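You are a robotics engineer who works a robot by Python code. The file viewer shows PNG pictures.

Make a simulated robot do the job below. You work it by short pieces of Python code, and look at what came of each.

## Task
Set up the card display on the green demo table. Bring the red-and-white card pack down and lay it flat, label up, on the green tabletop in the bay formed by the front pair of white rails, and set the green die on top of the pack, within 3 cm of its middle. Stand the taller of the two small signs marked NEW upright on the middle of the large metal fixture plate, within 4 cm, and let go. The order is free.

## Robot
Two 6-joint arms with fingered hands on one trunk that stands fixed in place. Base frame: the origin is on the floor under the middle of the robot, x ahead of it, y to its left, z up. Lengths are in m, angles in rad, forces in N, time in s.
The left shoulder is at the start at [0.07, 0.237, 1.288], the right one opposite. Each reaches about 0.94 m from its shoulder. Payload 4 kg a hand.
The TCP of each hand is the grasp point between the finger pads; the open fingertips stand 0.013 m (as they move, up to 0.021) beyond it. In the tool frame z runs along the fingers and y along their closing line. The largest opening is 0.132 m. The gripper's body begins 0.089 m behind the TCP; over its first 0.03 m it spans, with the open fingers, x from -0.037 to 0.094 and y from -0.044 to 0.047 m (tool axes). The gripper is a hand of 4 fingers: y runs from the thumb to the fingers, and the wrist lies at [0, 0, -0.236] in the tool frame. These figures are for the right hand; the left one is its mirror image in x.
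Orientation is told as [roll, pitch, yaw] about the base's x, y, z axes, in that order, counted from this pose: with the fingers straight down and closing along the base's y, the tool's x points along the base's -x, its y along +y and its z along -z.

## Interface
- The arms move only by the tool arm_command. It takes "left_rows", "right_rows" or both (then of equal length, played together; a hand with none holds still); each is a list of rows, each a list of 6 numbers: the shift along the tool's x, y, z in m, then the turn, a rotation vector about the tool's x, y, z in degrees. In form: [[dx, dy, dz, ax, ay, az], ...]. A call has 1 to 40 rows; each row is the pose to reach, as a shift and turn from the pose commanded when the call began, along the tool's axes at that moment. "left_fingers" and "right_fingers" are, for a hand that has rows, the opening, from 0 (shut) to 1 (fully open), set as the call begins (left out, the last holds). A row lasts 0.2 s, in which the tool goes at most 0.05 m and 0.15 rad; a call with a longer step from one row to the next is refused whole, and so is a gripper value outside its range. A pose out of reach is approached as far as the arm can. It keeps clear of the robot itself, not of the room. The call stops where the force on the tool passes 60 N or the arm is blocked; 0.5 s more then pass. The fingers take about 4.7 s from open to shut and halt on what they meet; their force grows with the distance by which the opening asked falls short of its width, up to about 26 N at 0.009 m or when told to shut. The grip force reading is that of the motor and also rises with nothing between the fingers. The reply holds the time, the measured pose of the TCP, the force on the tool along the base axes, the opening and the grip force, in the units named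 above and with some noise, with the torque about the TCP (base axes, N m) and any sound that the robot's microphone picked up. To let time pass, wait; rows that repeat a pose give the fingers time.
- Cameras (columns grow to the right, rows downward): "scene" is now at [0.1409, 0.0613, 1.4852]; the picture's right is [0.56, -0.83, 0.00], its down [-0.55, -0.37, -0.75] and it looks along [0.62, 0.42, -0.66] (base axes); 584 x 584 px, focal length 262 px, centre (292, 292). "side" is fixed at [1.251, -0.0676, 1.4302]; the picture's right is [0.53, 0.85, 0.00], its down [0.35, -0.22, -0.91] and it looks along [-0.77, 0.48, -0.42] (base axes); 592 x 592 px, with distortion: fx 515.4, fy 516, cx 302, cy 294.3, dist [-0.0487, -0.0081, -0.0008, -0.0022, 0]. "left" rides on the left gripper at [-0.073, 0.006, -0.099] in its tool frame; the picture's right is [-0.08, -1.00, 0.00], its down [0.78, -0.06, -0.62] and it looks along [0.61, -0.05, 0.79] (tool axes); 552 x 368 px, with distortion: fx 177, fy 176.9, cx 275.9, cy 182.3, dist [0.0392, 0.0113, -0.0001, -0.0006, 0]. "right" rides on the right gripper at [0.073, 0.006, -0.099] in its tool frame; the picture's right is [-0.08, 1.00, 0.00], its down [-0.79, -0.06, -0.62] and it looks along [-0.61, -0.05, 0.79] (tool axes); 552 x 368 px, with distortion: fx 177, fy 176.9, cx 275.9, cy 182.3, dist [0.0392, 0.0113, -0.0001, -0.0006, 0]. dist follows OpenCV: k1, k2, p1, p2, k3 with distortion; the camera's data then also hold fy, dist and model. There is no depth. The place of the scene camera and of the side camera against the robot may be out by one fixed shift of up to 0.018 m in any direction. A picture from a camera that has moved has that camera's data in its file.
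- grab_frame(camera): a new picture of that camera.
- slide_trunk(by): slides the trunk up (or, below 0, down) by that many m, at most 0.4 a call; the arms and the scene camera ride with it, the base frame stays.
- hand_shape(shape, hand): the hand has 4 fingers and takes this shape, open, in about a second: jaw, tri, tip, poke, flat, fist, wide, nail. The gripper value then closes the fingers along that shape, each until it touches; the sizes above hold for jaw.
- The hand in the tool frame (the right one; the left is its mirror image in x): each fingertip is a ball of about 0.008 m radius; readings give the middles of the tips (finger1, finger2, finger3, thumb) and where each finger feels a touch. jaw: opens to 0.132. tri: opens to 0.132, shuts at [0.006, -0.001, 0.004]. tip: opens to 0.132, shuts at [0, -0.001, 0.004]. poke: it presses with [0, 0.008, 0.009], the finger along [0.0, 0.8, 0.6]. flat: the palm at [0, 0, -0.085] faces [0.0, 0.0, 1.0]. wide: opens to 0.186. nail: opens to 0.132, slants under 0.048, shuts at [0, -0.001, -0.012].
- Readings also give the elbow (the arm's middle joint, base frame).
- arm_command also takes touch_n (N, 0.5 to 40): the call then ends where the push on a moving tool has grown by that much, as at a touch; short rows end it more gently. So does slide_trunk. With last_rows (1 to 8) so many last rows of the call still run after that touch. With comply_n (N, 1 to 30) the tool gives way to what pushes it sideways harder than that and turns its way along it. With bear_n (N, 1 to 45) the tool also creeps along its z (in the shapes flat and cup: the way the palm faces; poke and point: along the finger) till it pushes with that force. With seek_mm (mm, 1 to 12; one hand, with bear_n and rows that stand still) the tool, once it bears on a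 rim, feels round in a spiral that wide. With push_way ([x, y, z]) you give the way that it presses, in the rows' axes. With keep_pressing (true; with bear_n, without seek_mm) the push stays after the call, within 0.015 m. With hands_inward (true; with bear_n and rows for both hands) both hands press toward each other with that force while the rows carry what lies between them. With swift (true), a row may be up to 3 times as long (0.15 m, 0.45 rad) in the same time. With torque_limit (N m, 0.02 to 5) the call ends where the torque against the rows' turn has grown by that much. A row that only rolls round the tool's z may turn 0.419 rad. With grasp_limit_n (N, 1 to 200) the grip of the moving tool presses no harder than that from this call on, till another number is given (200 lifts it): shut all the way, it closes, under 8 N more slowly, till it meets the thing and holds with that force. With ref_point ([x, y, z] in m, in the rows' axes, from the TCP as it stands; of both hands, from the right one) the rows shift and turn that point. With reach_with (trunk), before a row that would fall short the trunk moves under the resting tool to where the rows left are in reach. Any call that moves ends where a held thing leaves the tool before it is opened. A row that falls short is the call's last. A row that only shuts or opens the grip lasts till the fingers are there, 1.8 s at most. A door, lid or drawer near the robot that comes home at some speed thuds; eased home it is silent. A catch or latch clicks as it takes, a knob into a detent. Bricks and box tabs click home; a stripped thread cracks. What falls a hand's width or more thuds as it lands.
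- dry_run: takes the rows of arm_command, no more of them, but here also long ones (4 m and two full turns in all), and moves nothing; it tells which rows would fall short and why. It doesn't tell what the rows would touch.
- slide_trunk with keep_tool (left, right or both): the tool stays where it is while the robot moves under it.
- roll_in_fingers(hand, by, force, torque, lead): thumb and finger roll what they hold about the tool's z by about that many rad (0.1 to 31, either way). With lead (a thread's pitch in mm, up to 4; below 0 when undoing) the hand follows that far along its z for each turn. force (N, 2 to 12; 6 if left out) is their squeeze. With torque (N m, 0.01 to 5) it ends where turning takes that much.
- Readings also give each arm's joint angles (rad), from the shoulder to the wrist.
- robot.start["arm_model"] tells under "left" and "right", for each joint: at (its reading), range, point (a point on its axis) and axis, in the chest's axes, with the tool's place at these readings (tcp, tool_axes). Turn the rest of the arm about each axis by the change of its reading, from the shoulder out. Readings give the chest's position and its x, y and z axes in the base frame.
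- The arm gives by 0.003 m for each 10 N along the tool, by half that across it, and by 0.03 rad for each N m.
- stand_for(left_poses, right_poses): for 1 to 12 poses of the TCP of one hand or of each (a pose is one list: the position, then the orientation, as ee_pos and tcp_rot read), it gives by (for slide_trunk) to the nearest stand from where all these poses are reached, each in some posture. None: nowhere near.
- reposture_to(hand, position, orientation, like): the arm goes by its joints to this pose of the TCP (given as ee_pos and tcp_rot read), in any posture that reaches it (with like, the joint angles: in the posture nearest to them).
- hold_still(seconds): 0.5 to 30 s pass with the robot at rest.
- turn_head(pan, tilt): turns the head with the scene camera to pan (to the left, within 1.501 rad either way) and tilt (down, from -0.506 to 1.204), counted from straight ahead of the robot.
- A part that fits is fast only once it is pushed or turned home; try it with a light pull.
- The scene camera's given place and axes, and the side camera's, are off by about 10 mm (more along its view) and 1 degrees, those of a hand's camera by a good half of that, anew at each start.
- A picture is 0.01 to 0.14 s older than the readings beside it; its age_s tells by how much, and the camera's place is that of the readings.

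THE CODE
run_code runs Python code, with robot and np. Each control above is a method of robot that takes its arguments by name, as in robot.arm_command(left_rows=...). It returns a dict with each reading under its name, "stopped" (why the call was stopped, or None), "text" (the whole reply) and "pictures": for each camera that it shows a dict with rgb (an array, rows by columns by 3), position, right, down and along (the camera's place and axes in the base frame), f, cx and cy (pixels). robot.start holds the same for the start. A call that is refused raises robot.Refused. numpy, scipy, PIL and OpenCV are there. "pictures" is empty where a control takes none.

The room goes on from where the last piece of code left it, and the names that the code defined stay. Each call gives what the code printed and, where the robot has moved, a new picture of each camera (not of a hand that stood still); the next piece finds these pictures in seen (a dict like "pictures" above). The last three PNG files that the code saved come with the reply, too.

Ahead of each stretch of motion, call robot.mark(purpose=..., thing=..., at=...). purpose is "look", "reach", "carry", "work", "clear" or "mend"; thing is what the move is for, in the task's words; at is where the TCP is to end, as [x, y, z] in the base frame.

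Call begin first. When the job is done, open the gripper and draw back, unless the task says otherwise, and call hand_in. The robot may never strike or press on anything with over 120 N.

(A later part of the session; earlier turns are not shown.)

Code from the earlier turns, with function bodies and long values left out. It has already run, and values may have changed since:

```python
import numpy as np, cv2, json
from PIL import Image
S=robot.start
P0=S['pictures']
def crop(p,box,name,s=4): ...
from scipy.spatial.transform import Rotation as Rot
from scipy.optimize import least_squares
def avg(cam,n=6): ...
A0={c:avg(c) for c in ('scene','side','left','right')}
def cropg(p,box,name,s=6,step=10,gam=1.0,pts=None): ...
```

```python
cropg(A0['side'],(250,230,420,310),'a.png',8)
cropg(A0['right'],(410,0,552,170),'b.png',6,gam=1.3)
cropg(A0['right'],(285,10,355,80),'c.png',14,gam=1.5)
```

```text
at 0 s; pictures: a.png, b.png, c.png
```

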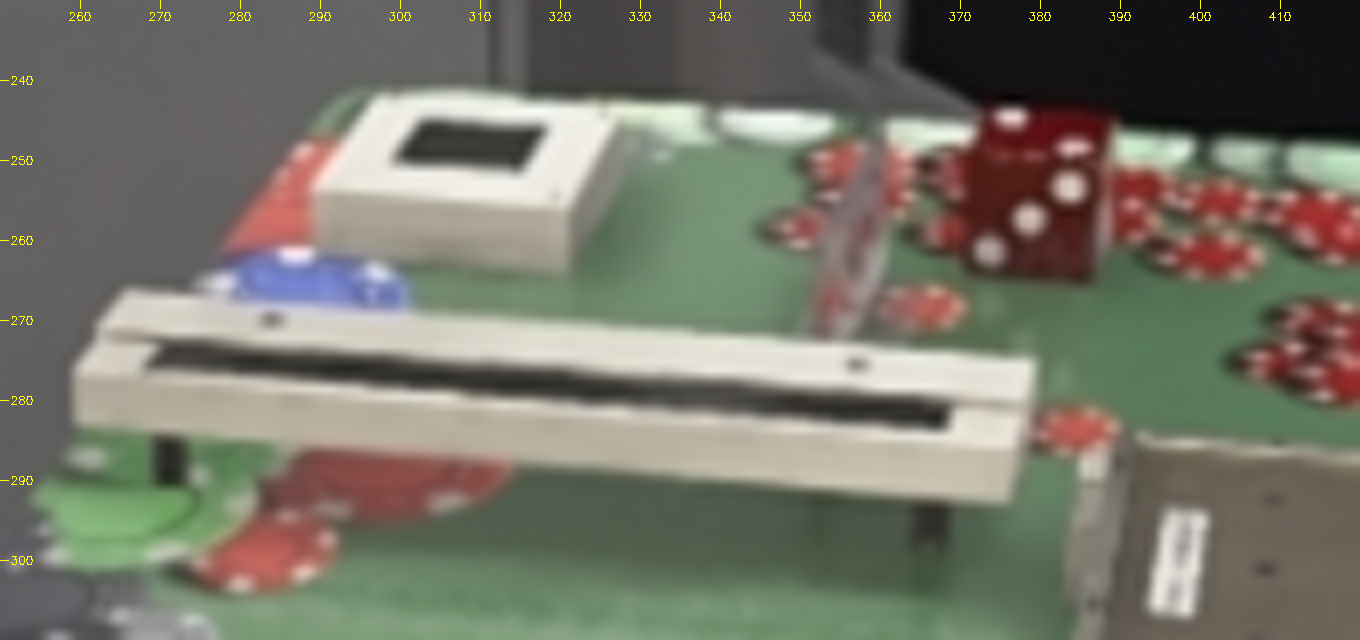

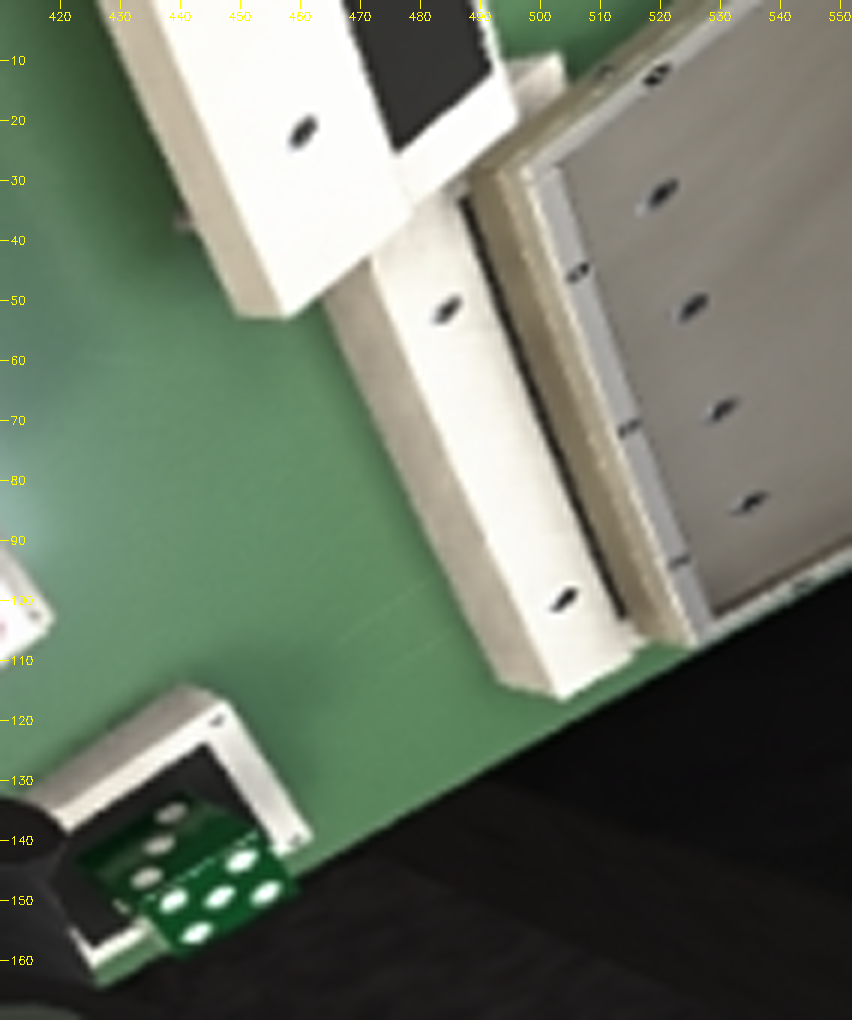

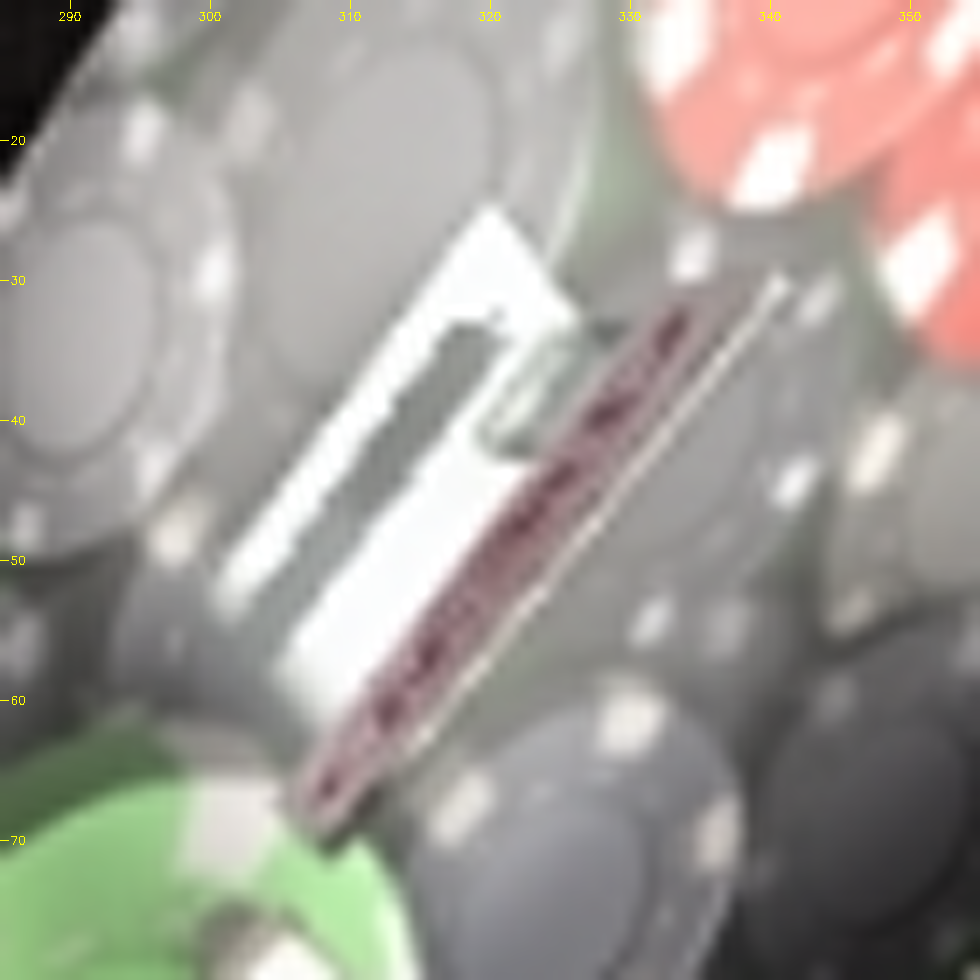

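```python
def camR(p): 
    R=np.array([p['right'],p['down'],p['along']],float).T
    u,_,vt=np.linalg.svd(R); return u@vt
CORR={c:np.zeros(6) for c in ('scene','side','left','right')}
def pose(p,corr=None):
    c=(corr or CORR)[p['name']]
    R=camR(p); return np.array(p['position'])+R@c[:3], R@Rot.from_rotvec(c[3:]).as_matrix()
def proj(p,X,corr=None):
    t,R=pose(p,corr); Y=(np.atleast_2d(X)-t)@R
    x=Y[:,0]/Y[:,2]; y=Y[:,1]/Y[:,2]
    k1,k2,p1,p2,k3=p.get('dist',np.zeros(5)); r2=x*x+y*y
    f=1+k1*r2+k2*r2**2+k3*r2**3
    xd=x*f+2*p1*x*y+p2*(r2+2*x*x); yd=y*f+p1*(r2+2*y*y)+2*p2*x*y
    return np.stack([p['f']*xd+p['cx'],p.get('fy',p['f'])*yd+p['cy']],1)
def ray(p,uv):
    K=np.array([[p['f'],0,p['cx']],[0,p.get('fy',p['f']),p['cy']],[0,0,1.]])
    n=cv2.undistortPointsIter(np.array([[uv]],float),K,np.array(p.get('dist',np.zeros(5)),float),None,None,(3,100,1e-9))[0,0]
    t,R=pose(p); d=R@np.array([n[0],n[1],1.]); return t,d/np.linalg.norm(d)
def tri(obs):
    A=np.zeros((3,3));b=np.zeros(3)
    for p,uv in obs:
        t,d=ray(p,uv); M=np.eye(3)-np.outer(d,d); A+=M;b+=M@t
    return np.linalg.solve(A,b)
def onz(p,uv,z):
    t,d=ray(p,uv); return t+d*(z-t[2])/d[2]
OBS={}
def add(p,o,s,**kw):
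    for k,(X,Y) in kw.items(): OBS.setdefault(k,[]).append((p,(o[0]+X/s,o[1]+Y/s)))
sc,sd,lf,rt=[A0[c] for c in ('scene','side','left','right')]
add(sc,(280,235),7,rRf=(57,509),rRn=(158,885),bFL=(762,525),bFR=(925,499),bNR=(1020,632),bNL=(848,657),pFL=(322,297),pFR=(508,268),pNR=(623,457),pNL=(423,489),die=(188,104),sNL=(401,535),sNR=(732,488))
add(sc,(120,245),6,h30=(324,173),h33=(574,145),h36=(817,117),h00=(282,338),h01=(377,327),h03=(569,301),h06=(842,266),h26=(824,164),h16=(833,212),h20=(310,224),qRf=(884,120),qRn=(919,281),qLn=(205,371),rLf=(145,509))
add(sc,(0,230),4,chip=(485,410))
add(sd,(135,335),5,rRn=(477,72),rRf=(982,128),bNL=(215,449),bFL=(461,488),bFR=(358,676),bNR=(91,631),cNL=(207,437),cFL=(484,479),cFR=(368,692),cNR=(66,639),pNL=(687,180),pFL=(1094,221),pFR=(1062,403),pNR=(610,351),sNR=(537,499),sFR=(1058,573))
add(sd,(360,270),5,h00=(246,112),h01=(241,156),h03=(230,253),h06=(210,432),h30=(565,138),h33=(588,285),h36=(617,474),h16=(344,445),h26=(479,459),h20=(457,129),qRn=(180,514),qRf=(635,564),die=(692,711),dNL=(498,729),dFL=(808,764))
add(sd,(250,230),8,rLn=(272,320),rLf=(857,364),chip=(1075,429))
add(rt,(270,10),6,rRf=(1143,72),cNL=(214,426),cFL=(352,572),cFR=(208,719),cNR=(73,597),bNL=(214,447),bFL=(335,574),bFR=(208,704),bNR=(91,596),sNL=(694,286),sNR=(369,608),sFR=(558,806),pNL=(700,331),pNR=(482,546),die=(1059,836))
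add(rt,(410,0),6,h06=(660,194),h16=(693,307),h26=(722,409),h36=(751,502),qRn=(447,310),qRf=(565,599),dNL=(217,720),dFL=(294,840))
add(lf,(130,0),4,rLf=(235,438),rLn=(479,657),rRn=(1114,131),qLn=(16,221),h00=(27,135),h01=(78,36),chip=(91,435))
def BA(verbose=True,extra=None):
    global CORR,PT
    names=[k for k in OBS if len(OBS[k])>=2]; cams=list(CORR)
    x0=np.concatenate([np.concatenate([CORR[c] for c in cams])]+[tri(OBS[k]) for k in names])
    sig={'scene':[.008,.008,.012,.012,.012,.012],'side':[.008,.008,.012,.012,.012,.012],'left':[.004,.004,.006,.007,.007,.007],'right':[.004,.004,.006,.007,.007,.007]}
    def f(x):
        corr={c:x[6*i:6*i+6] for i,c in enumerate(cams)}; X=dict(zip(names,x[24:].reshape(-1,3)))
        r=[corr[c]/sig[c] for c in cams]
        for k in names:
            for p,uv in OBS[k]: r.append((proj(p,X[k],corr)[0]-uv)/0.4)
        for g in ('h','b','c','p','r','q','s'):
            z=np.array([X[k][2] for k in names if k[0]==g and k!='chip' and len(k)==3])
            r.append((z-z.mean())/0.001)
        if extra: r.append(extra(X,corr))
        return np.concatenate(r)
    s=least_squares(f,x0,loss='soft_l1',x_scale=0.01)
    CORR={c:s.x[6*i:6*i+6] for i,c in enumerate(cams)}; PT=dict(zip(names,s.x[24:].reshape(-1,3)))
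    for c in cams: print(c,(CORR[c][:3]*1000).round(1),np.degrees(CORR[c][3:]).round(2))
    if verbose:
        for k in names: print(k,PT[k].round(4),[round(float(np.linalg.norm(proj(p,PT[k])[0]-uv)),1) for p,uv in OBS[k]])
BA()
```

```text
scene [0.2 0.9 7.5] [-0.02 -0.16  0.25]
side [-0.6 14.  -3.6] [ 0.11 -0.17  0.46]
left [1.2 1.  0.4] [0.06 0.2  0.08]
right [ 1.8  0.6 -4.3] [-0.05 -0.13 -0.04]
rRf [0.6065 0.3924 0.9204] [0.2, 0.1, 0.1]
rRn [0.4707 0.255  0.9201] [0.1, 0.2, 0.1]
bFL [0.7272 0.1335 0.9554] [0.8, 0.2, 0.1]
bFR [0.7789 0.0819 0.9553] [0.4, 0.1, 0.2]
bNR [0.7273 0.0306 0.9548] [0.5, 0.3, 0.3]
bNL [0.6761 0.0819 0.956 ] [0.2, 0.1, 0.1]
pFL [0.7396 0.3398 0.9743] [0.2, 0.1]
pFR [0.8053 0.2792 0.9742] [0.1, 0.1]
pNR [0.7164 0.1862 0.9736] [0.9, 0.1, 0.2]
pNL [0.6531 0.2464 0.9746] [0.3, 0.2, 0.3]
die [0.8886 0.4989 0.9411] [0.2, 0.1, 0.1]
sNL [0.6425 0.2494 0.9554] [0.0, 0.0]
sNR [0.7423 0.1493 0.9553] [0.3, 0.1, 0.1]
h30 [0.5368 0.852  0.9016] [0.2, 0.2]
h33 [0.642  0.7461 0.9014] [0.1, 0.1]
h36 [0.7487 0.6386 0.9014] [0.0, 0.0, 0.0]
h00 [0.4303 0.7464 0.9014] [0.1, 0.0, 0.1]
h01 [0.4654 0.7109 0.9011] [0.4, 0.1, 0.1]
h03 [0.5366 0.6391 0.9014] [0.2, 0.1]
h06 [0.6427 0.532  0.9013] [0.3, 0.1, 0.1]
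h26 [0.7131 0.6031 0.9013] [0.1, 0.1, 0.1]
h16 [0.678  0.5678 0.9015] [0.2, 0.0, 0.1]
h20 [0.5007 0.8172 0.9015] [0.1, 0.1]
qRf [0.7818 0.6117 0.8903] [0.1, 0.0, 0.1]
qRn [0.6671 0.4965 0.8903] [0.1, 0.1, 0.0]
qLn [0.3962 0.7724 0.8903] [0.1, 0.0]
rLf [0.3116 0.6777 0.9203] [0.2, 0.1, 0.2]
chip [0.2849 0.7936 0.8601] [0.2, 0.2, 0.1]
cNL [0.669  0.0819 0.9554] [0.1, 0.2]
cFL [0.727  0.1407 0.9552] [0.0, 0.0]
cFR [0.7853 0.082  0.9552] [0.1, 0.1]
cNR [0.7273 0.0237 0.9552] [0.0, 0.1]
sFR [0.8427 0.2509 0.9555] [0.1, 0.2]
dNL [0.8202 0.499  0.8902] [0.1, 0.1]
dFL [0.8889 0.5672 0.8913] [0.0, 0.0]
rLn [0.1759 0.5429 0.9198] [0.3, 0.2]
at 0 s; pictures: none, as the robot has not moved
```

```python
def px(o,s,X,Y): return (o[0]+X/s,o[1]+Y/s)
def T(obs,name=''):
    X=tri(obs); print(name,X.round(4),[round(float(np.linalg.norm(proj(p,X)[0]-uv)),1) for p,uv in obs]); return X
sTL=T([(sc,px((280,235),7,616,692)),(sd,px((135,335),5,289,158)),(rt,px((285,10),14,782,275))],'TL')
sTR=T([(sc,px((280,235),7,836,657)),(sd,px((135,335),5,168,302)),(rt,px((285,10),14,335,850))],'TR')
sBL=T([(sc,px((280,235),7,600,795)),(sd,px((135,335),5,308,300)),(rt,px((285,10),14,680,275))],'BL')
sC=T([(sc,px((280,235),7,720,728)),(sd,px((135,335),5,245,315))],'C')
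for n,q in dict(baseNL=(490,203),baseNR=(210,590),baseL=(580,318),post1=(470,430),post2=(540,335),post3=(505,458)).items(): print(n,onz(rt,px((285,10),14,*q),0.864).round(4))
for n,q in dict(a=(196,514),b=(245,558),c=(158,637),d=(140,565)).items(): print('sign2',n,onz(lf,px((130,0),4,*q),0.864).round(4))
cropg(sc,(345,315,415,385),'a.png',14)
cropg(lf,(140,115,205,175),'b.png',14,gam=0.8)
cropg(sd,(160,355,220,435),'c.png',12)
```

```text
TL [0.5881 0.1413 0.9839] [0.7, 0.3, 1.0]
TR [0.645  0.0836 0.9861] [0.5, 0.7, 0.6]
BL [0.5873 0.1398 0.9299] [0.7, 1.3, 0.4]
C [0.619  0.111  0.9551] [0.3, 0.5]
baseNL [0.5743 0.1227 0.864 ]
baseNR [0.62   0.0771 0.864 ]
baseL [0.5898 0.1393 0.864 ]
post1 [0.6023 0.122  0.864 ]
post2 [0.5912 0.1328 0.864 ]
post3 [0.6066 0.1284 0.864 ]
sign2 a [0.24   0.7402 0.864 ]
sign2 b [0.2102 0.7146 0.864 ]
sign2 c [0.1383 0.794  0.864 ]
sign2 d [0.1982 0.789  0.864 ]
at 0 s; pictures: a.png, b.png, c.png
```

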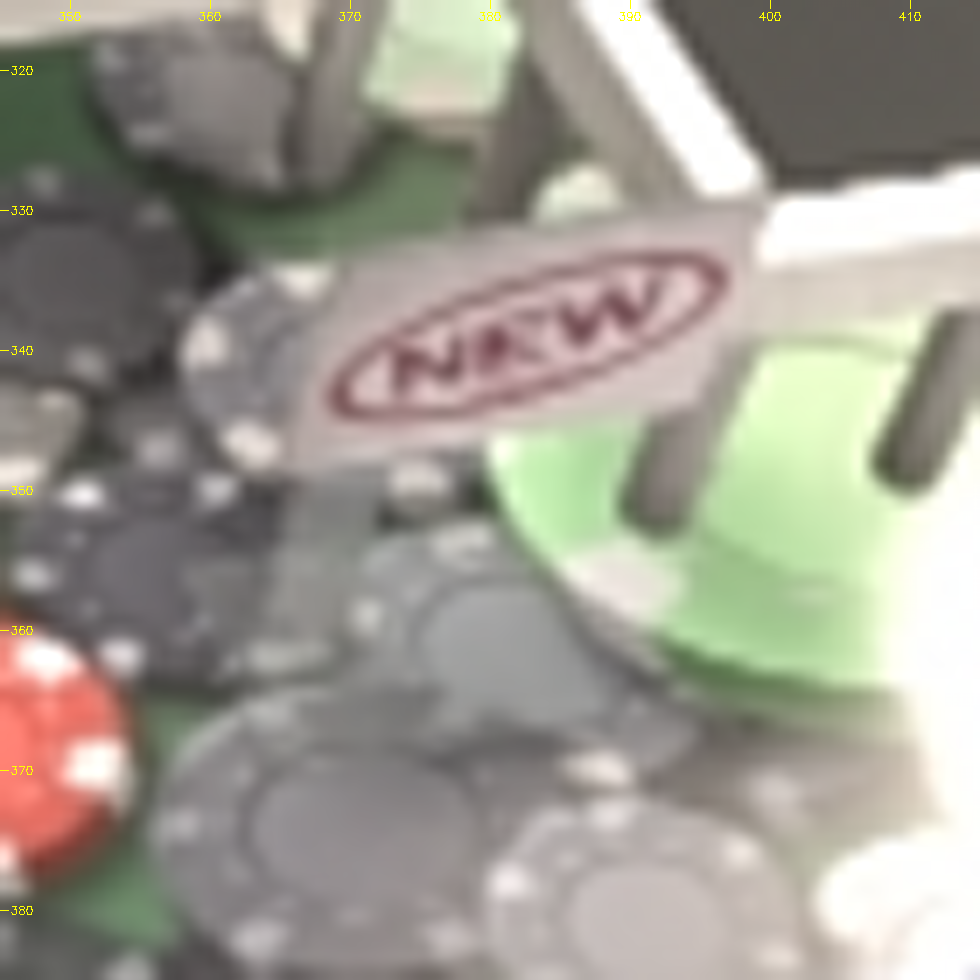

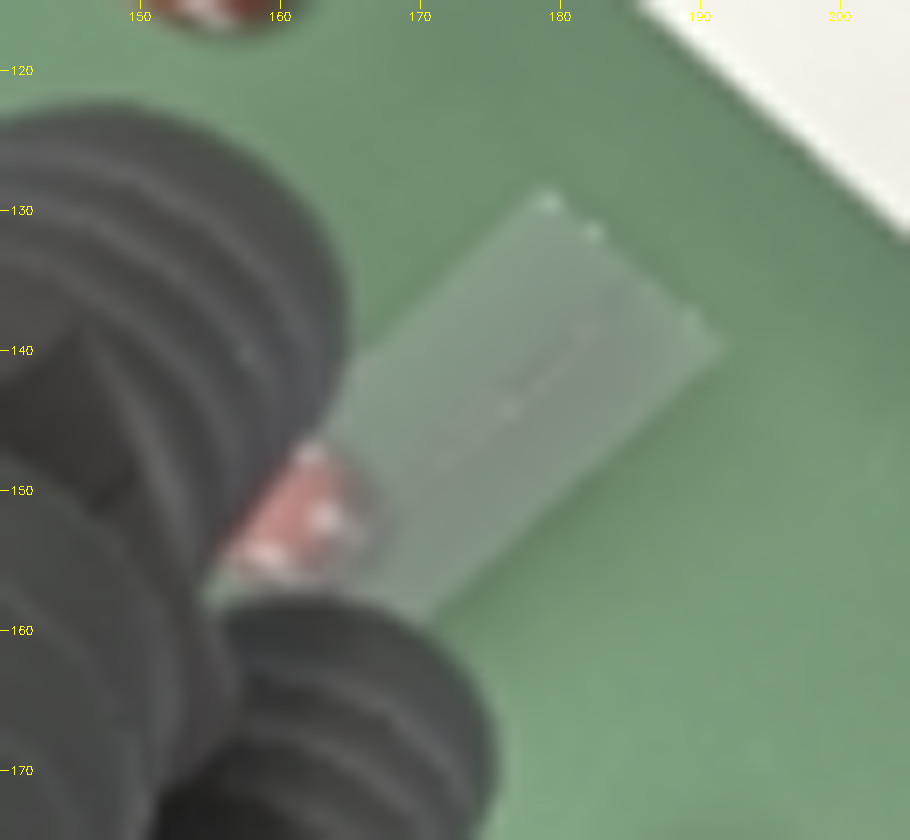

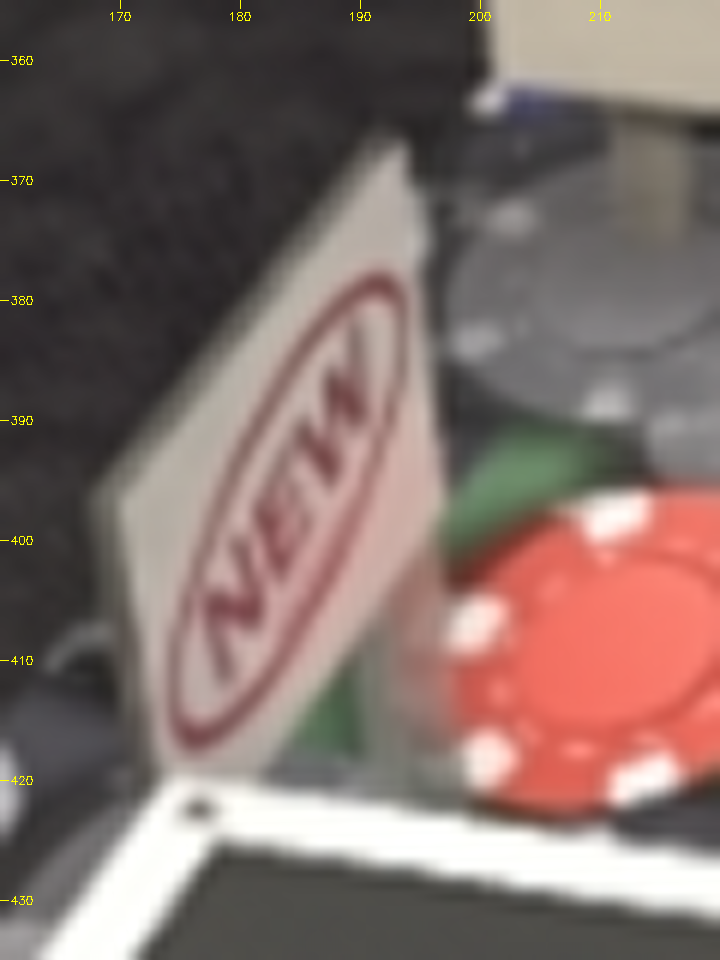

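```python
U=np.array([1,-1,0])/2**.5; V=np.array([1,1,0])/2**.5; Z=np.array([0,0,1.])
def uvz(X): return np.array([X@U,X@V,X[2]]).round(4)
# second sign: verticals over the middle line of its foot
pts=[]
for e in (np.array([0.225,0.7274,0]),np.array([0.225,0.7274,0])-0.1*U):
    for h in (0,0.025,0.05,0.075,0.1,0.125): pts.append(e+Z*(0.86+h))
cropg(sd,(325,215,395,290),'a.png',12,pts=proj(sd,np.array(pts)))
cropg(sc,(50,300,150,380),'b.png',10,pts=proj(sc,np.array(pts)))
# die pips
s_=lambda X,Y:(sc,px((280,235),7,X,Y)); d_=lambda X,Y:(sd,px((360,270),5,X,Y)); r_=lambda X,Y:(rt,px((410,0),6,X,Y))
a=T([s_(171,122),d_(641,678),r_(241,860)],'NL');b=T([s_(156,94),d_(736,688),r_(265,891)],'FL');c=T([s_(207,90),d_(747,746),r_(196,933)],'FR');d=T([s_(221,117),d_(649,734),r_(173,901)],'NR')
e=(b-a)+(c-d); g=(d-a)+(c-b); print('die az',np.degrees(np.arctan2(e[1],e[0])),90+np.degrees(np.arctan2(g[1],g[0])),(a+b+c+d)/4)
for n,q in dict(NR=(611,753),FR=(787,773),NL=(603,652)).items(): print('die top',n,onz(*d_(*q),0.941).round(4))
for n,q in dict(NR=(595,884),FR=(763,905)).items(): print('die bot',n,onz(*d_(*q),0.891).round(4))
# black block
bl=T([(sd,px((135,335),5,741,433)),(rt,px((270,10),6,499,646))],'block dot')
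for q in [(688,411),(775,420),(767,456),(677,447)]: print('block',uvz(onz(sd,px((135,335),5,*q),bl[2])))
for k in ('pNL','pNR','pFR','pFL','sNL','sNR','sFR','rRf','rRn','rLf','rLn','h00','h36','die'): print(k,uvz(PT[k]))
# partition
T([(sc,(429.5,262)),(rt,(304,204))],'bracket')
def plane(p,a,b):
    t,d1=ray(p,a);_,d2=ray(p,b);n=np.cross(d1,d2);return n,n@t
n,dd=plane(sc,(353,194),(583,411))
for uv in [(60,47),(200,137),(358,233)]:
    t,d=ray(rt,uv); print('rail',(t+d*(dd-n@t)/(n@d)).round(3))
AM=S['arm_model']
def fk(q,h,side='left',full=False):
    m=AM[side]; R=np.eye(3); t=np.array([0,0,h]); P=[]
    for i in range(7):
        p=np.array(m['point'][i]); P.append(R@p+t)
        Ri=Rot.from_rotvec(np.array(m['axis'][i])*(q[i]-m['at'][i])).as_matrix()
        t=t+R@(p-Ri@p); R=R@Ri
    X=R@np.array(m['tcp'])+t; Rt=R@np.array(m['tool_axes']).T
    return (X,Rt,P) if full else (X,Rt)
R0=np.diag([-1.,1,-1])
def rpy2R(r): return Rot.from_euler('xyz',r).as_matrix()@R0
def R2rpy(R): return Rot.from_matrix(R@R0).as_euler('xyz')
def ori(yaw,tilt=0,roll=0): return rpy2R(np.radians([roll,-tilt,yaw]))
idx=[0,1,3,4,5,6]
def ik(X,R,h,q0,side='left'):
    rg=np.array(AM[side]['range'])[idx]
    def f(x):
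        q=np.zeros(7);q[idx]=x;Xt,Rt=fk(q,h,side)
        return np.r_[Xt-X,0.3*Rot.from_matrix(Rt@R.T).as_rotvec()]
    s=least_squares(f,np.clip(np.array(q0)[idx],rg[:,0]+1e-4,rg[:,1]-1e-4),bounds=(rg[:,0],rg[:,1]))
    q=np.zeros(7);q[idx]=s.x; return q,np.linalg.norm(s.fun)
print(fk(S['left_joint angles'],1.2876), ori(45,50)[:,2])
```

```text
NL [0.8695 0.4986 0.941 ] [0.2, 0.1, 0.2]
FL [0.8884 0.5195 0.9406] [0.1, 0.1, 0.3]
FR [0.9087 0.499  0.9408] [0.2, 0.2, 0.3]
NR [0.889  0.4789 0.9411] [0.2, 0.2, 0.2]
die az 46.71434512815529 44.65943475061582 [0.88889445 0.49899635 0.94088019]
die top NR [0.8884 0.463  0.941 ]
die top FR [0.9229 0.4984 0.941 ]
die top NL [0.8539 0.4997 0.941 ]
die bot NR [0.889  0.4661 0.891 ]
die bot FR [0.9232 0.5007 0.891 ]
block dot [0.7595 0.2036 0.9658] [0.2, 0.1]
block [0.3867 0.6643 0.9658]
block [0.3854 0.6889 0.9658]
block [0.4008 0.6906 0.9658]
block [0.4024 0.6656 0.9658]
pNL [0.2876 0.636  0.9746]
pNR [0.3749 0.6382 0.9736]
pFR [0.372  0.7668 0.9742]
pFL [0.2827 0.7632 0.9743]
sNL [0.278  0.6307 0.9554]
sNR [0.4193 0.6304 0.9553]
sFR [0.4185 0.7733 0.9555]
rRf [0.1514 0.7064 0.9204]
rRn [0.1526 0.5132 0.9201]
rLf [-0.2588  0.6996  0.9203]
rLn [-0.2595  0.5083  0.9198]
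h00 [-0.2235  0.8321  0.9014]
h36 [0.0778 0.981  0.9014]
die [0.2756 0.9811 0.9411]
bracket [1.1265 0.0937 0.9033] [0.0, 0.0]
rail [ 0.585 -0.473  0.892]
rail [ 0.814 -0.246  0.884]
rail [1.323 0.346 0.916]
(array([0.37331491, 0.48637797, 1.24795426]), array([[-9.99998613e-01, -7.10212202e-04,  1.58747886e-03],
       [-7.10859275e-04,  9.99999940e-01, -2.56072235e-04],
       [-1.58711626e-03, -2.57079932e-04, -9.99998967e-01]])) [ 0.54167522  0.54167522 -0.64278761]
at 0 s; pictures: a.png, b.png
```

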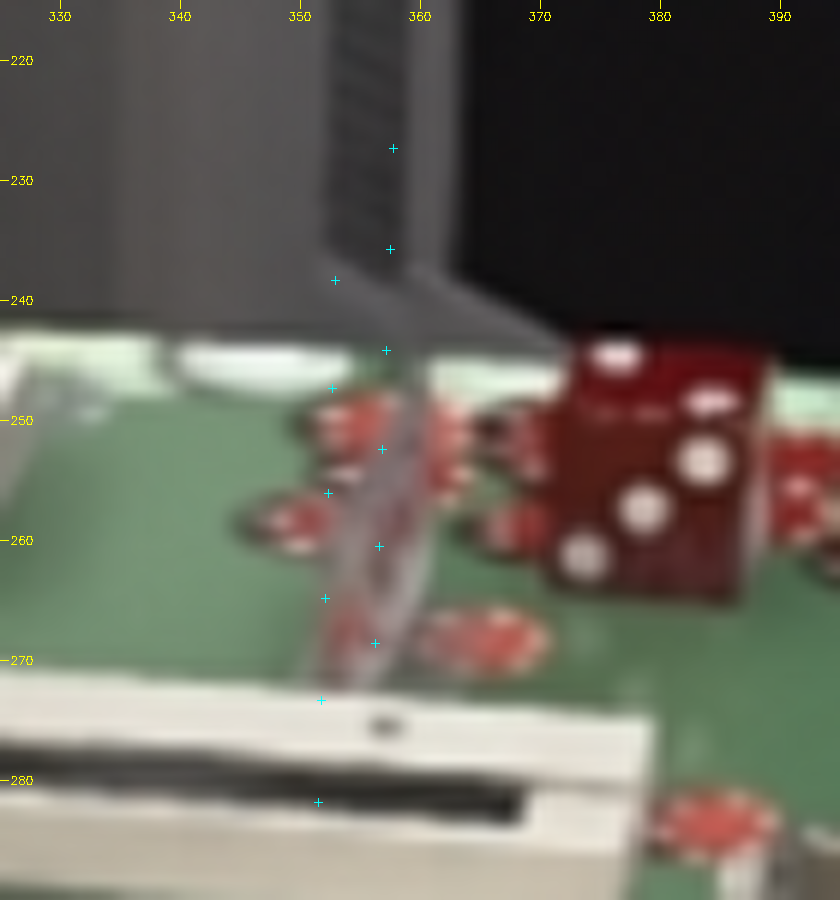

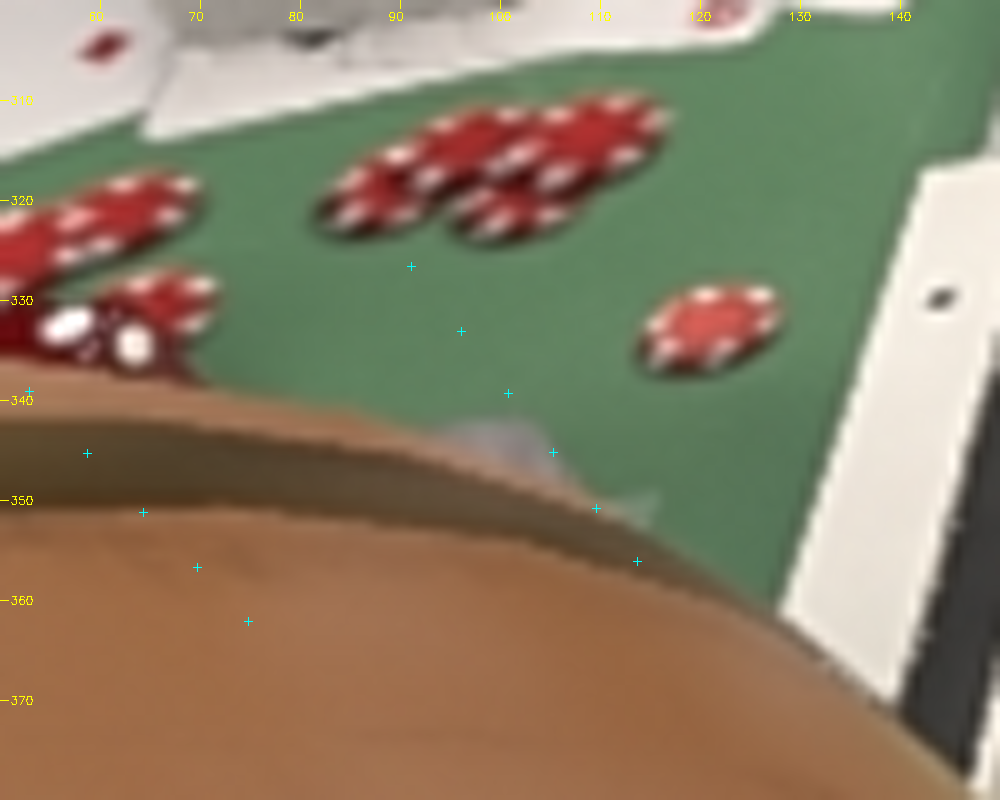

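```python
q0=np.array(S['left_joint angles'])
PACK=np.mean([PT[k] for k in ('pNL','pNR','pFR','pFL')],0); print(PACK)
BAY=np.mean([PT[k] for k in ('rRf','rRn','rLf','rLn')],0); print(BAY)
PLATE=(PT['h03']+PT['h33'])/2
def at(P,z): return np.array([P[0],P[1],z])
DIE=PT['die']; SIGN=(sTL+sTR)/2
keys={'pack':(at(PACK,.975),ori(46.5)),'packup':(at(PACK,1.04),ori(46.5)),'bay':(at(BAY,.88),ori(45)),
'die55':(at(DIE,.922),ori(45,55)),'die60':(at(DIE,.922),ori(45,60)),'die55y38':(at(DIE,.922),ori(38,55)),'die55y38up':(at(DIE,.97),ori(38,55)),
'diebay':(at(BAY,.91),ori(38,55)),
'sign':(at(SIGN,.975),ori(-45)),'signup':(at(SIGN,1.09),ori(-45)),'plate':(at(PLATE,1.016),ori(-45)),'plateup':(at(PLATE,1.07),ori(-45))}
for h in (1.288,1.2,1.15,1.1):
    print('h',h); q=q0
    for k,(X,R) in keys.items():
        q,e=ik(X,R,h,[1.0,0.8,0,1.2,-1.0,1.3,-1.0]); P=fk(q,h,full=True)[2]
        print('  ',k,q.round(2),round(e,4),'elbow',P[3].round(2),'wrist',P[5].round(3))
```

```text
[0.72859269 0.26287782 0.97418458]
[0.39121272 0.46697806 0.92013015]
h 1.288
   pack [ 0.96  0.14  0.    0.98 -2.86  1.92 -0.77] 0.0577 elbow [0.38 0.29 1.11] wrist [0.706 0.317 1.209]
   packup [ 1.06  0.14  0.    0.98 -2.86  2.01 -0.76] 0.0572 elbow [0.39 0.29 1.14] wrist [0.711 0.316 1.269]
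   bay [-0.26  1.22  0.    2.   -1.99  1.47 -0.38] 0.0 elbow [0.07 0.57 1.16] wrist [0.391 0.467 1.116]
   die55 [ 1.18  0.34  0.    0.03 -2.86  0.26 -1.47] 0.1218 elbow [0.39 0.36 1.19] wrist [0.685 0.47  1.047]
   die60 [ 1.15  0.33  0.    0.03 -2.86  0.15 -1.49] 0.1237 elbow [0.39 0.35 1.18] wrist [0.679 0.466 1.03 ]
   die55y38 [ 1.18  0.33  0.    0.03 -2.86  0.25 -1.54] 0.0932 elbow [0.39 0.35 1.19] wrist [0.687 0.464 1.047]
   die55y38up [ 1.25  0.34  0.    0.03 -2.86  0.32 -1.56] 0.0974 elbow [0.4  0.36 1.21] wrist [0.699 0.472 1.09 ]
   diebay [-1.15  2.45  0.    2.4  -2.86  1.45  1.33] 0.0435 elbow [0.33 0.47 1.37] wrist [0.276 0.318 1.068]
   sign [ 0.7  -0.06  0.    1.38 -2.86  2.01 -2.19] 0.1035 elbow [0.32 0.21 1.03] wrist [0.637 0.209 1.175]
   signup [ 1.35 -0.11  0.    0.51 -2.86  2.01 -2.14] 0.1378 elbow [0.42 0.2  1.24] wrist [0.758 0.16  1.309]
   plate [ 1.16  0.75  0.    0.52 -2.86  1.78 -3.  ] 0.0002 elbow [0.32 0.48 1.21] wrist [0.589 0.692 1.252]
   plateup [ 1.19  0.77  0.    0.62 -2.86  1.89 -2.99] 0.0053 elbow [0.32 0.48 1.22] wrist [0.583 0.69  1.306]
h 1.2
   pack [ 1.11  0.14  0.    0.93 -2.86  2.01 -0.76] 0.0593 elbow [0.4  0.29 1.07] wrist [0.718 0.318 1.2  ]
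   packup [ 1.3   0.13  0.    0.74 -2.86  2.01 -0.77] 0.0689 elbow [0.42 0.28 1.13] wrist [0.737 0.321 1.26 ]
   bay [-0.25  1.57  0.    2.06 -1.69  1.37 -0.28] 0.0125 elbow [0.1  0.59 1.19] wrist [0.406 0.461 1.114]
   die55 [ 1.3   0.36  0.    0.03 -2.86  0.38 -1.5 ] 0.1305 elbow [0.4  0.36 1.14] wrist [0.705 0.484 1.037]
   die60 [ 1.27  0.35  0.    0.03 -2.86  0.26 -1.53] 0.1324 elbow [0.4  0.36 1.13] wrist [0.701 0.48  1.019]
   die55y38 [ 1.3   0.35  0.    0.03 -2.86  0.38 -1.57] 0.1025 elbow [0.4  0.36 1.14] wrist [0.707 0.478 1.039]
   die55y38up [ 1.    0.41  0.    0.79 -2.86  0.86 -1.39] 0.1089 elbow [0.36 0.38 1.05] wrist [0.685 0.485 1.102]
   diebay [-0.84  2.12  0.    2.51 -2.86  1.49  0.92] 0.0407 elbow [0.23 0.54 1.3 ] wrist [0.281 0.322 1.044]
   sign [ 0.91 -0.08  0.    1.21 -2.86  2.01 -2.16] 0.1315 elbow [0.37 0.21 1.  ] wrist [0.678 0.195 1.155]
   signup [ 1.76 -0.15  0.    0.03 -2.86  1.99 -2.12] 0.1255 elbow [0.41 0.18 1.3 ] wrist [0.749 0.133 1.34 ]
   plate [ 1.22  0.78  0.    0.67 -2.86  1.96 -2.99] 0.0109 elbow [0.32 0.49 1.14] wrist [0.577 0.688 1.25 ]
   plateup [ 1.29  0.79  0.    0.7  -2.86  2.01 -2.99] 0.0257 elbow [0.32 0.49 1.16] wrist [0.565 0.691 1.295]
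h 1.15
   pack [ 1.25  0.14  0.    0.79 -2.86  2.01 -0.76] 0.0666 elbow [0.42 0.28 1.07] wrist [0.733 0.32  1.196]
   packup [ 1.45  0.13  0.    0.57 -2.86  2.01 -0.77] 0.0755 elbow [0.43 0.28 1.14] wrist [0.745 0.322 1.261]
   bay [-0.1   1.57  0.    2.08 -1.62  1.52 -0.28] 0.0189 elbow [0.1  0.59 1.15] wrist [0.413 0.457 1.115]
   die55 [ 0.99  0.43  0.    0.81 -2.86  0.9  -1.31] 0.1368 elbow [0.36 0.38 1.  ] wrist [0.68  0.491 1.056]
   die60 [ 0.96  0.42  0.    0.81 -2.86  0.79 -1.34] 0.1417 elbow [0.36 0.38 0.99] wrist [0.678 0.491 1.041]
   die55y38 [ 1.    0.41  0.    0.79 -2.86  0.87 -1.39] 0.109 elbow [0.36 0.38 1.  ] wrist [0.684 0.485 1.054]
   die55y38up [ 1.02  0.43  0.    0.89 -2.86  0.98 -1.38] 0.111 elbow [0.36 0.39 1.01] wrist [0.678 0.485 1.1  ]
   diebay [-0.54  1.69  0.    2.51 -2.86  1.53  0.4 ] 0.0543 elbow [0.12 0.59 1.17] wrist [0.297 0.336 1.029]
   sign [ 1.52 -0.13  0.    0.29 -2.86  2.01 -2.14] 0.137 elbow [0.43 0.19 1.16] wrist [0.763 0.148 1.21 ]
   signup [ 1.83 -0.15  0.    0.03 -2.86  2.01 -2.11] 0.1153 elbow [0.4  0.18 1.27] wrist [0.736 0.129 1.34 ]
   plate [ 1.28  0.79  0.    0.7  -2.86  2.01 -2.99] 0.024 elbow [0.32 0.49 1.11] wrist [0.566 0.69  1.242]
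   plateup [ 1.37  0.8   0.    0.69 -2.86  2.01 -3.  ] 0.049 elbow [0.32 0.49 1.13] wrist [0.553 0.697 1.28 ]
h 1.1
   pack [ 1.41  0.13  0.    0.62 -2.86  2.01 -0.77] 0.0738 elbow [0.43 0.28 1.07] wrist [0.743 0.322 1.196]
   packup [ 1.6   0.13  0.    0.41 -2.86  2.01 -0.76] 0.0799 elbow [0.42 0.28 1.14] wrist [0.743 0.322 1.263]
   bay [ 0.05  1.57  0.    2.08 -1.54  1.65 -0.28] 0.02 elbow [0.1  0.59 1.1 ] wrist [0.414 0.457 1.117]
   die55 [ 1.01  0.44  0.    0.92 -2.86  1.01 -1.29] 0.1387 elbow [0.36 0.39 0.95] wrist [0.672 0.49  1.054]
   die60 [ 0.97  0.45  0.    0.94 -2.86  0.92 -1.32] 0.1434 elbow [0.35 0.39 0.94] wrist [0.668 0.49  1.041]
   die55y38 [ 1.02  0.43  0.    0.89 -2.86  0.98 -1.38] 0.1111 elbow [0.36 0.39 0.96] wrist [0.678 0.485 1.052]
   die55y38up [ 1.06  0.44  0.    0.95 -2.86  1.07 -1.37] 0.1135 elbow [0.37 0.39 0.97] wrist [0.672 0.485 1.097]
   diebay [-0.24  1.57  0.    2.51 -2.66  1.63  0.14] 0.0705 elbow [0.1  0.59 1.09] wrist [0.32  0.337 1.039]
   sign [ 1.73 -0.15  0.    0.03 -2.86  1.97 -2.13] 0.1283 elbow [0.41 0.18 1.19] wrist [0.752 0.135 1.222]
   signup [ 1.9  -0.16  0.    0.03 -2.86  2.01 -2.1 ] 0.1064 elbow [0.39 0.18 1.25] wrist [0.72  0.127 1.338]
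   plate [ 1.36  0.8   0.    0.69 -2.86  2.01 -3.  ] 0.0471 elbow [0.32 0.49 1.08] wrist [0.554 0.696 1.227]
   plateup [ 1.45  0.8   0.    0.68 -2.86  2.01 -3.  ] 0.0738 elbow [0.32 0.49 1.1 ] wrist [0.541 0.7   1.264]
at 0 s; pictures: none, as the robot has not moved
```

```python
rng=np.random.default_rng(0)
def allik(X,R,h,side='left'):
    sols=[];best=(9,None)
    for a in ([0.8,0.4,0,1.0],[-0.3,1.0,0,2.0],[0.5,1.9,0,2.0],[2.5,2.3,0,1.0]):
        for w in ([0.3,-1.3,1.5],[-2.0,1.3,-1],[2.0,1.3,-1],[0.3,-1.3,-1.5],[-2,1.3,1.5]):
            q,e=ik(X,R,h,a+w,side)
            if e<best[0]: best=(e,q)
            if e<1e-3 and not any(np.abs(q-s).max()<0.1 for s in sols): sols.append(q)
    return sols,best
for h in (1.36,1.288,1.2):
    print('h',h)
    for k,(X,R) in keys.items():
        sols,best=allik(X,R,h)
        if not sols: print('  ',k,'NONE',round(best[0],3),best[1].round(2))
        for q in sols: print('  ',k,q.round(2),'elbow',fk(q,h,full=True)[2][3].round(2))
```

```text
h 1.36
   pack [ 0.99  0.04  0.    0.73  0.02 -1.72  2.35] elbow [0.39 0.25 1.19]
   packup [ 1.03  0.04  0.    0.84  0.02 -1.87  2.35] elbow [0.39 0.25 1.2 ]
   bay [-0.22  0.94  0.    1.88  0.91 -1.54  2.6 ] elbow [0.05 0.53 1.15]
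   bay [-0.22  0.94  0.    1.88 -2.23  1.54 -0.54] elbow [0.05 0.53 1.15]
   die55 NONE 0.05 [ 1.06  0.18  0.    0.18 -0.85 -0.54  2.79]
   die60 NONE 0.049 [ 1.03  0.17  0.    0.18 -1.03 -0.52  2.96]
   die55y38 NONE 0.041 [ 1.05  0.2   0.    0.18 -0.75 -0.45  2.64]
   die55y38up NONE 0.024 [ 1.11  0.2   0.    0.18 -0.69 -0.51  2.56]
   diebay [-0.66  0.65  0.    2.2  -0.43 -1.06  2.92] elbow [-0.08  0.45  1.12]
   diebay [-0.66  0.65  0.    2.2   2.71  1.06 -0.22] elbow [-0.08  0.45  1.12]
   sign [ 0.62 -0.28  0.    1.38 -0.25 -2.    0.84] elbow [0.29 0.14 1.1 ]
   signup NONE 0.068 [ 0.71 -0.35  0.    1.43  2.78  2.01 -2.32]
   plate [ 1.13  0.72  0.    0.36  0.29 -1.59  0.12] elbow [0.33 0.47 1.27]
   plateup [ 1.14  0.75  0.    0.5   0.29 -1.74  0.14] elbow [0.32 0.48 1.28]
   plateup [ 1.14  0.75  0.    0.5  -2.85  1.74 -3.  ] elbow [0.32 0.48 1.28]
h 1.288
   pack [ 1.04  0.04  0.    0.85  0.02 -1.89  2.35] elbow [0.39 0.25 1.13]
   packup [ 1.12  0.04  0.    0.88  0.02 -2.01  2.35] elbow [0.41 0.25 1.16]
   bay [-0.26  1.22  0.    2.    1.15 -1.47  2.76] elbow [0.07 0.57 1.16]
   bay [-0.26  1.22  0.    2.   -1.99  1.47 -0.38] elbow [0.07 0.57 1.16]
   bay [-0.72  1.92  0.    2.   -1.63  0.78 -0.2 ] elbow [0.17 0.57 1.36]
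   die55 NONE 0.026 [ 1.15  0.18  0.    0.18 -0.78 -0.63  2.68]
   die60 NONE 0.023 [ 1.13  0.17  0.    0.18 -0.94 -0.59  2.83]
   die55y38 NONE 0.016 [ 1.14  0.2   0.    0.18 -0.66 -0.54  2.52]
   die55y38up NONE 0.003 [ 1.21  0.21  0.    0.18 -0.62 -0.6   2.44]
   diebay [-0.73  1.02  0.    2.39  2.86  1.29  0.01] elbow [-0.03  0.54  1.13]
   sign NONE 0.043 [ 0.68 -0.32  0.    1.41  2.83  2.01 -2.31]
   signup NONE 0.107 [ 0.77 -0.4   0.    1.47  2.68  2.01 -2.35]
   plate [ 1.16  0.75  0.    0.52  0.28 -1.78  0.14] elbow [0.32 0.48 1.21]
   plate [ 1.16  0.75  0.    0.52 -2.86  1.78 -3.  ] elbow [0.32 0.48 1.21]
   plateup [ 1.25  0.75  0.    0.53  0.22 -1.86  0.12] elbow [0.33 0.48 1.24]
h 1.2
   pack NONE 0.007 [ 1.18  0.04  0.    0.82  0.02 -2.01  2.35]
   packup NONE 0.02 [ 1.38  0.04  0.    0.6   0.01 -2.01  2.35]
   bay NONE 0.013 [-0.25  1.57  0.    2.06 -1.69  1.37 -0.28]
   die55 NONE 0.005 [ 1.27  0.18  0.    0.18 -0.7  -0.74  2.56]
   die60 [ 1.25  0.17  0.    0.18 -0.85 -0.69  2.68] elbow [0.41 0.3  1.12]
   die60 [ 1.25  0.17  0.    0.18  2.29  0.69 -0.46] elbow [0.41 0.3  1.12]
   die55y38 [ 1.14  0.21  0.    0.45 -0.48 -0.77  2.28] elbow [0.4  0.31 1.08]
   die55y38 [ 1.14  0.21  0.    0.45  2.67  0.77 -0.86] elbow [0.4  0.31 1.08]
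   die55y38up [ 1.14  0.22  0.    0.59 -0.41 -0.89  2.19] elbow [0.4  0.31 1.08]
   die55y38up [ 1.14  0.22  0.    0.59  2.73  0.89 -0.95] elbow [0.4  0.31 1.08]
   diebay NONE 0.026 [-0.74  1.57  0.    2.51 -0.01 -1.51 -2.71]
   sign NONE 0.092 [ 0.73 -0.39  0.    1.47  2.69  2.01 -2.35]
   signup NONE 0.101 [ 1.76 -0.22  0.    0.03  0.04 -1.98  1.01]
   plate [ 1.34  0.75  0.    0.51  0.16 -1.9   0.11] elbow [0.33 0.48 1.17]
   plate [-1.14  2.4   0.    0.51  2.85 -1.4   0.14] elbow [0.32 0.48 1.28]
   plateup [ 1.53  0.72  0.    0.37  0.03 -1.91  0.07] elbow [0.34 0.47 1.22]
   plateup [-1.13  2.42  0.    0.37  2.86 -1.54  0.12] elbow [0.33 0.47 1.29]
at 0 s; pictures: none, as the robot has not moved
```

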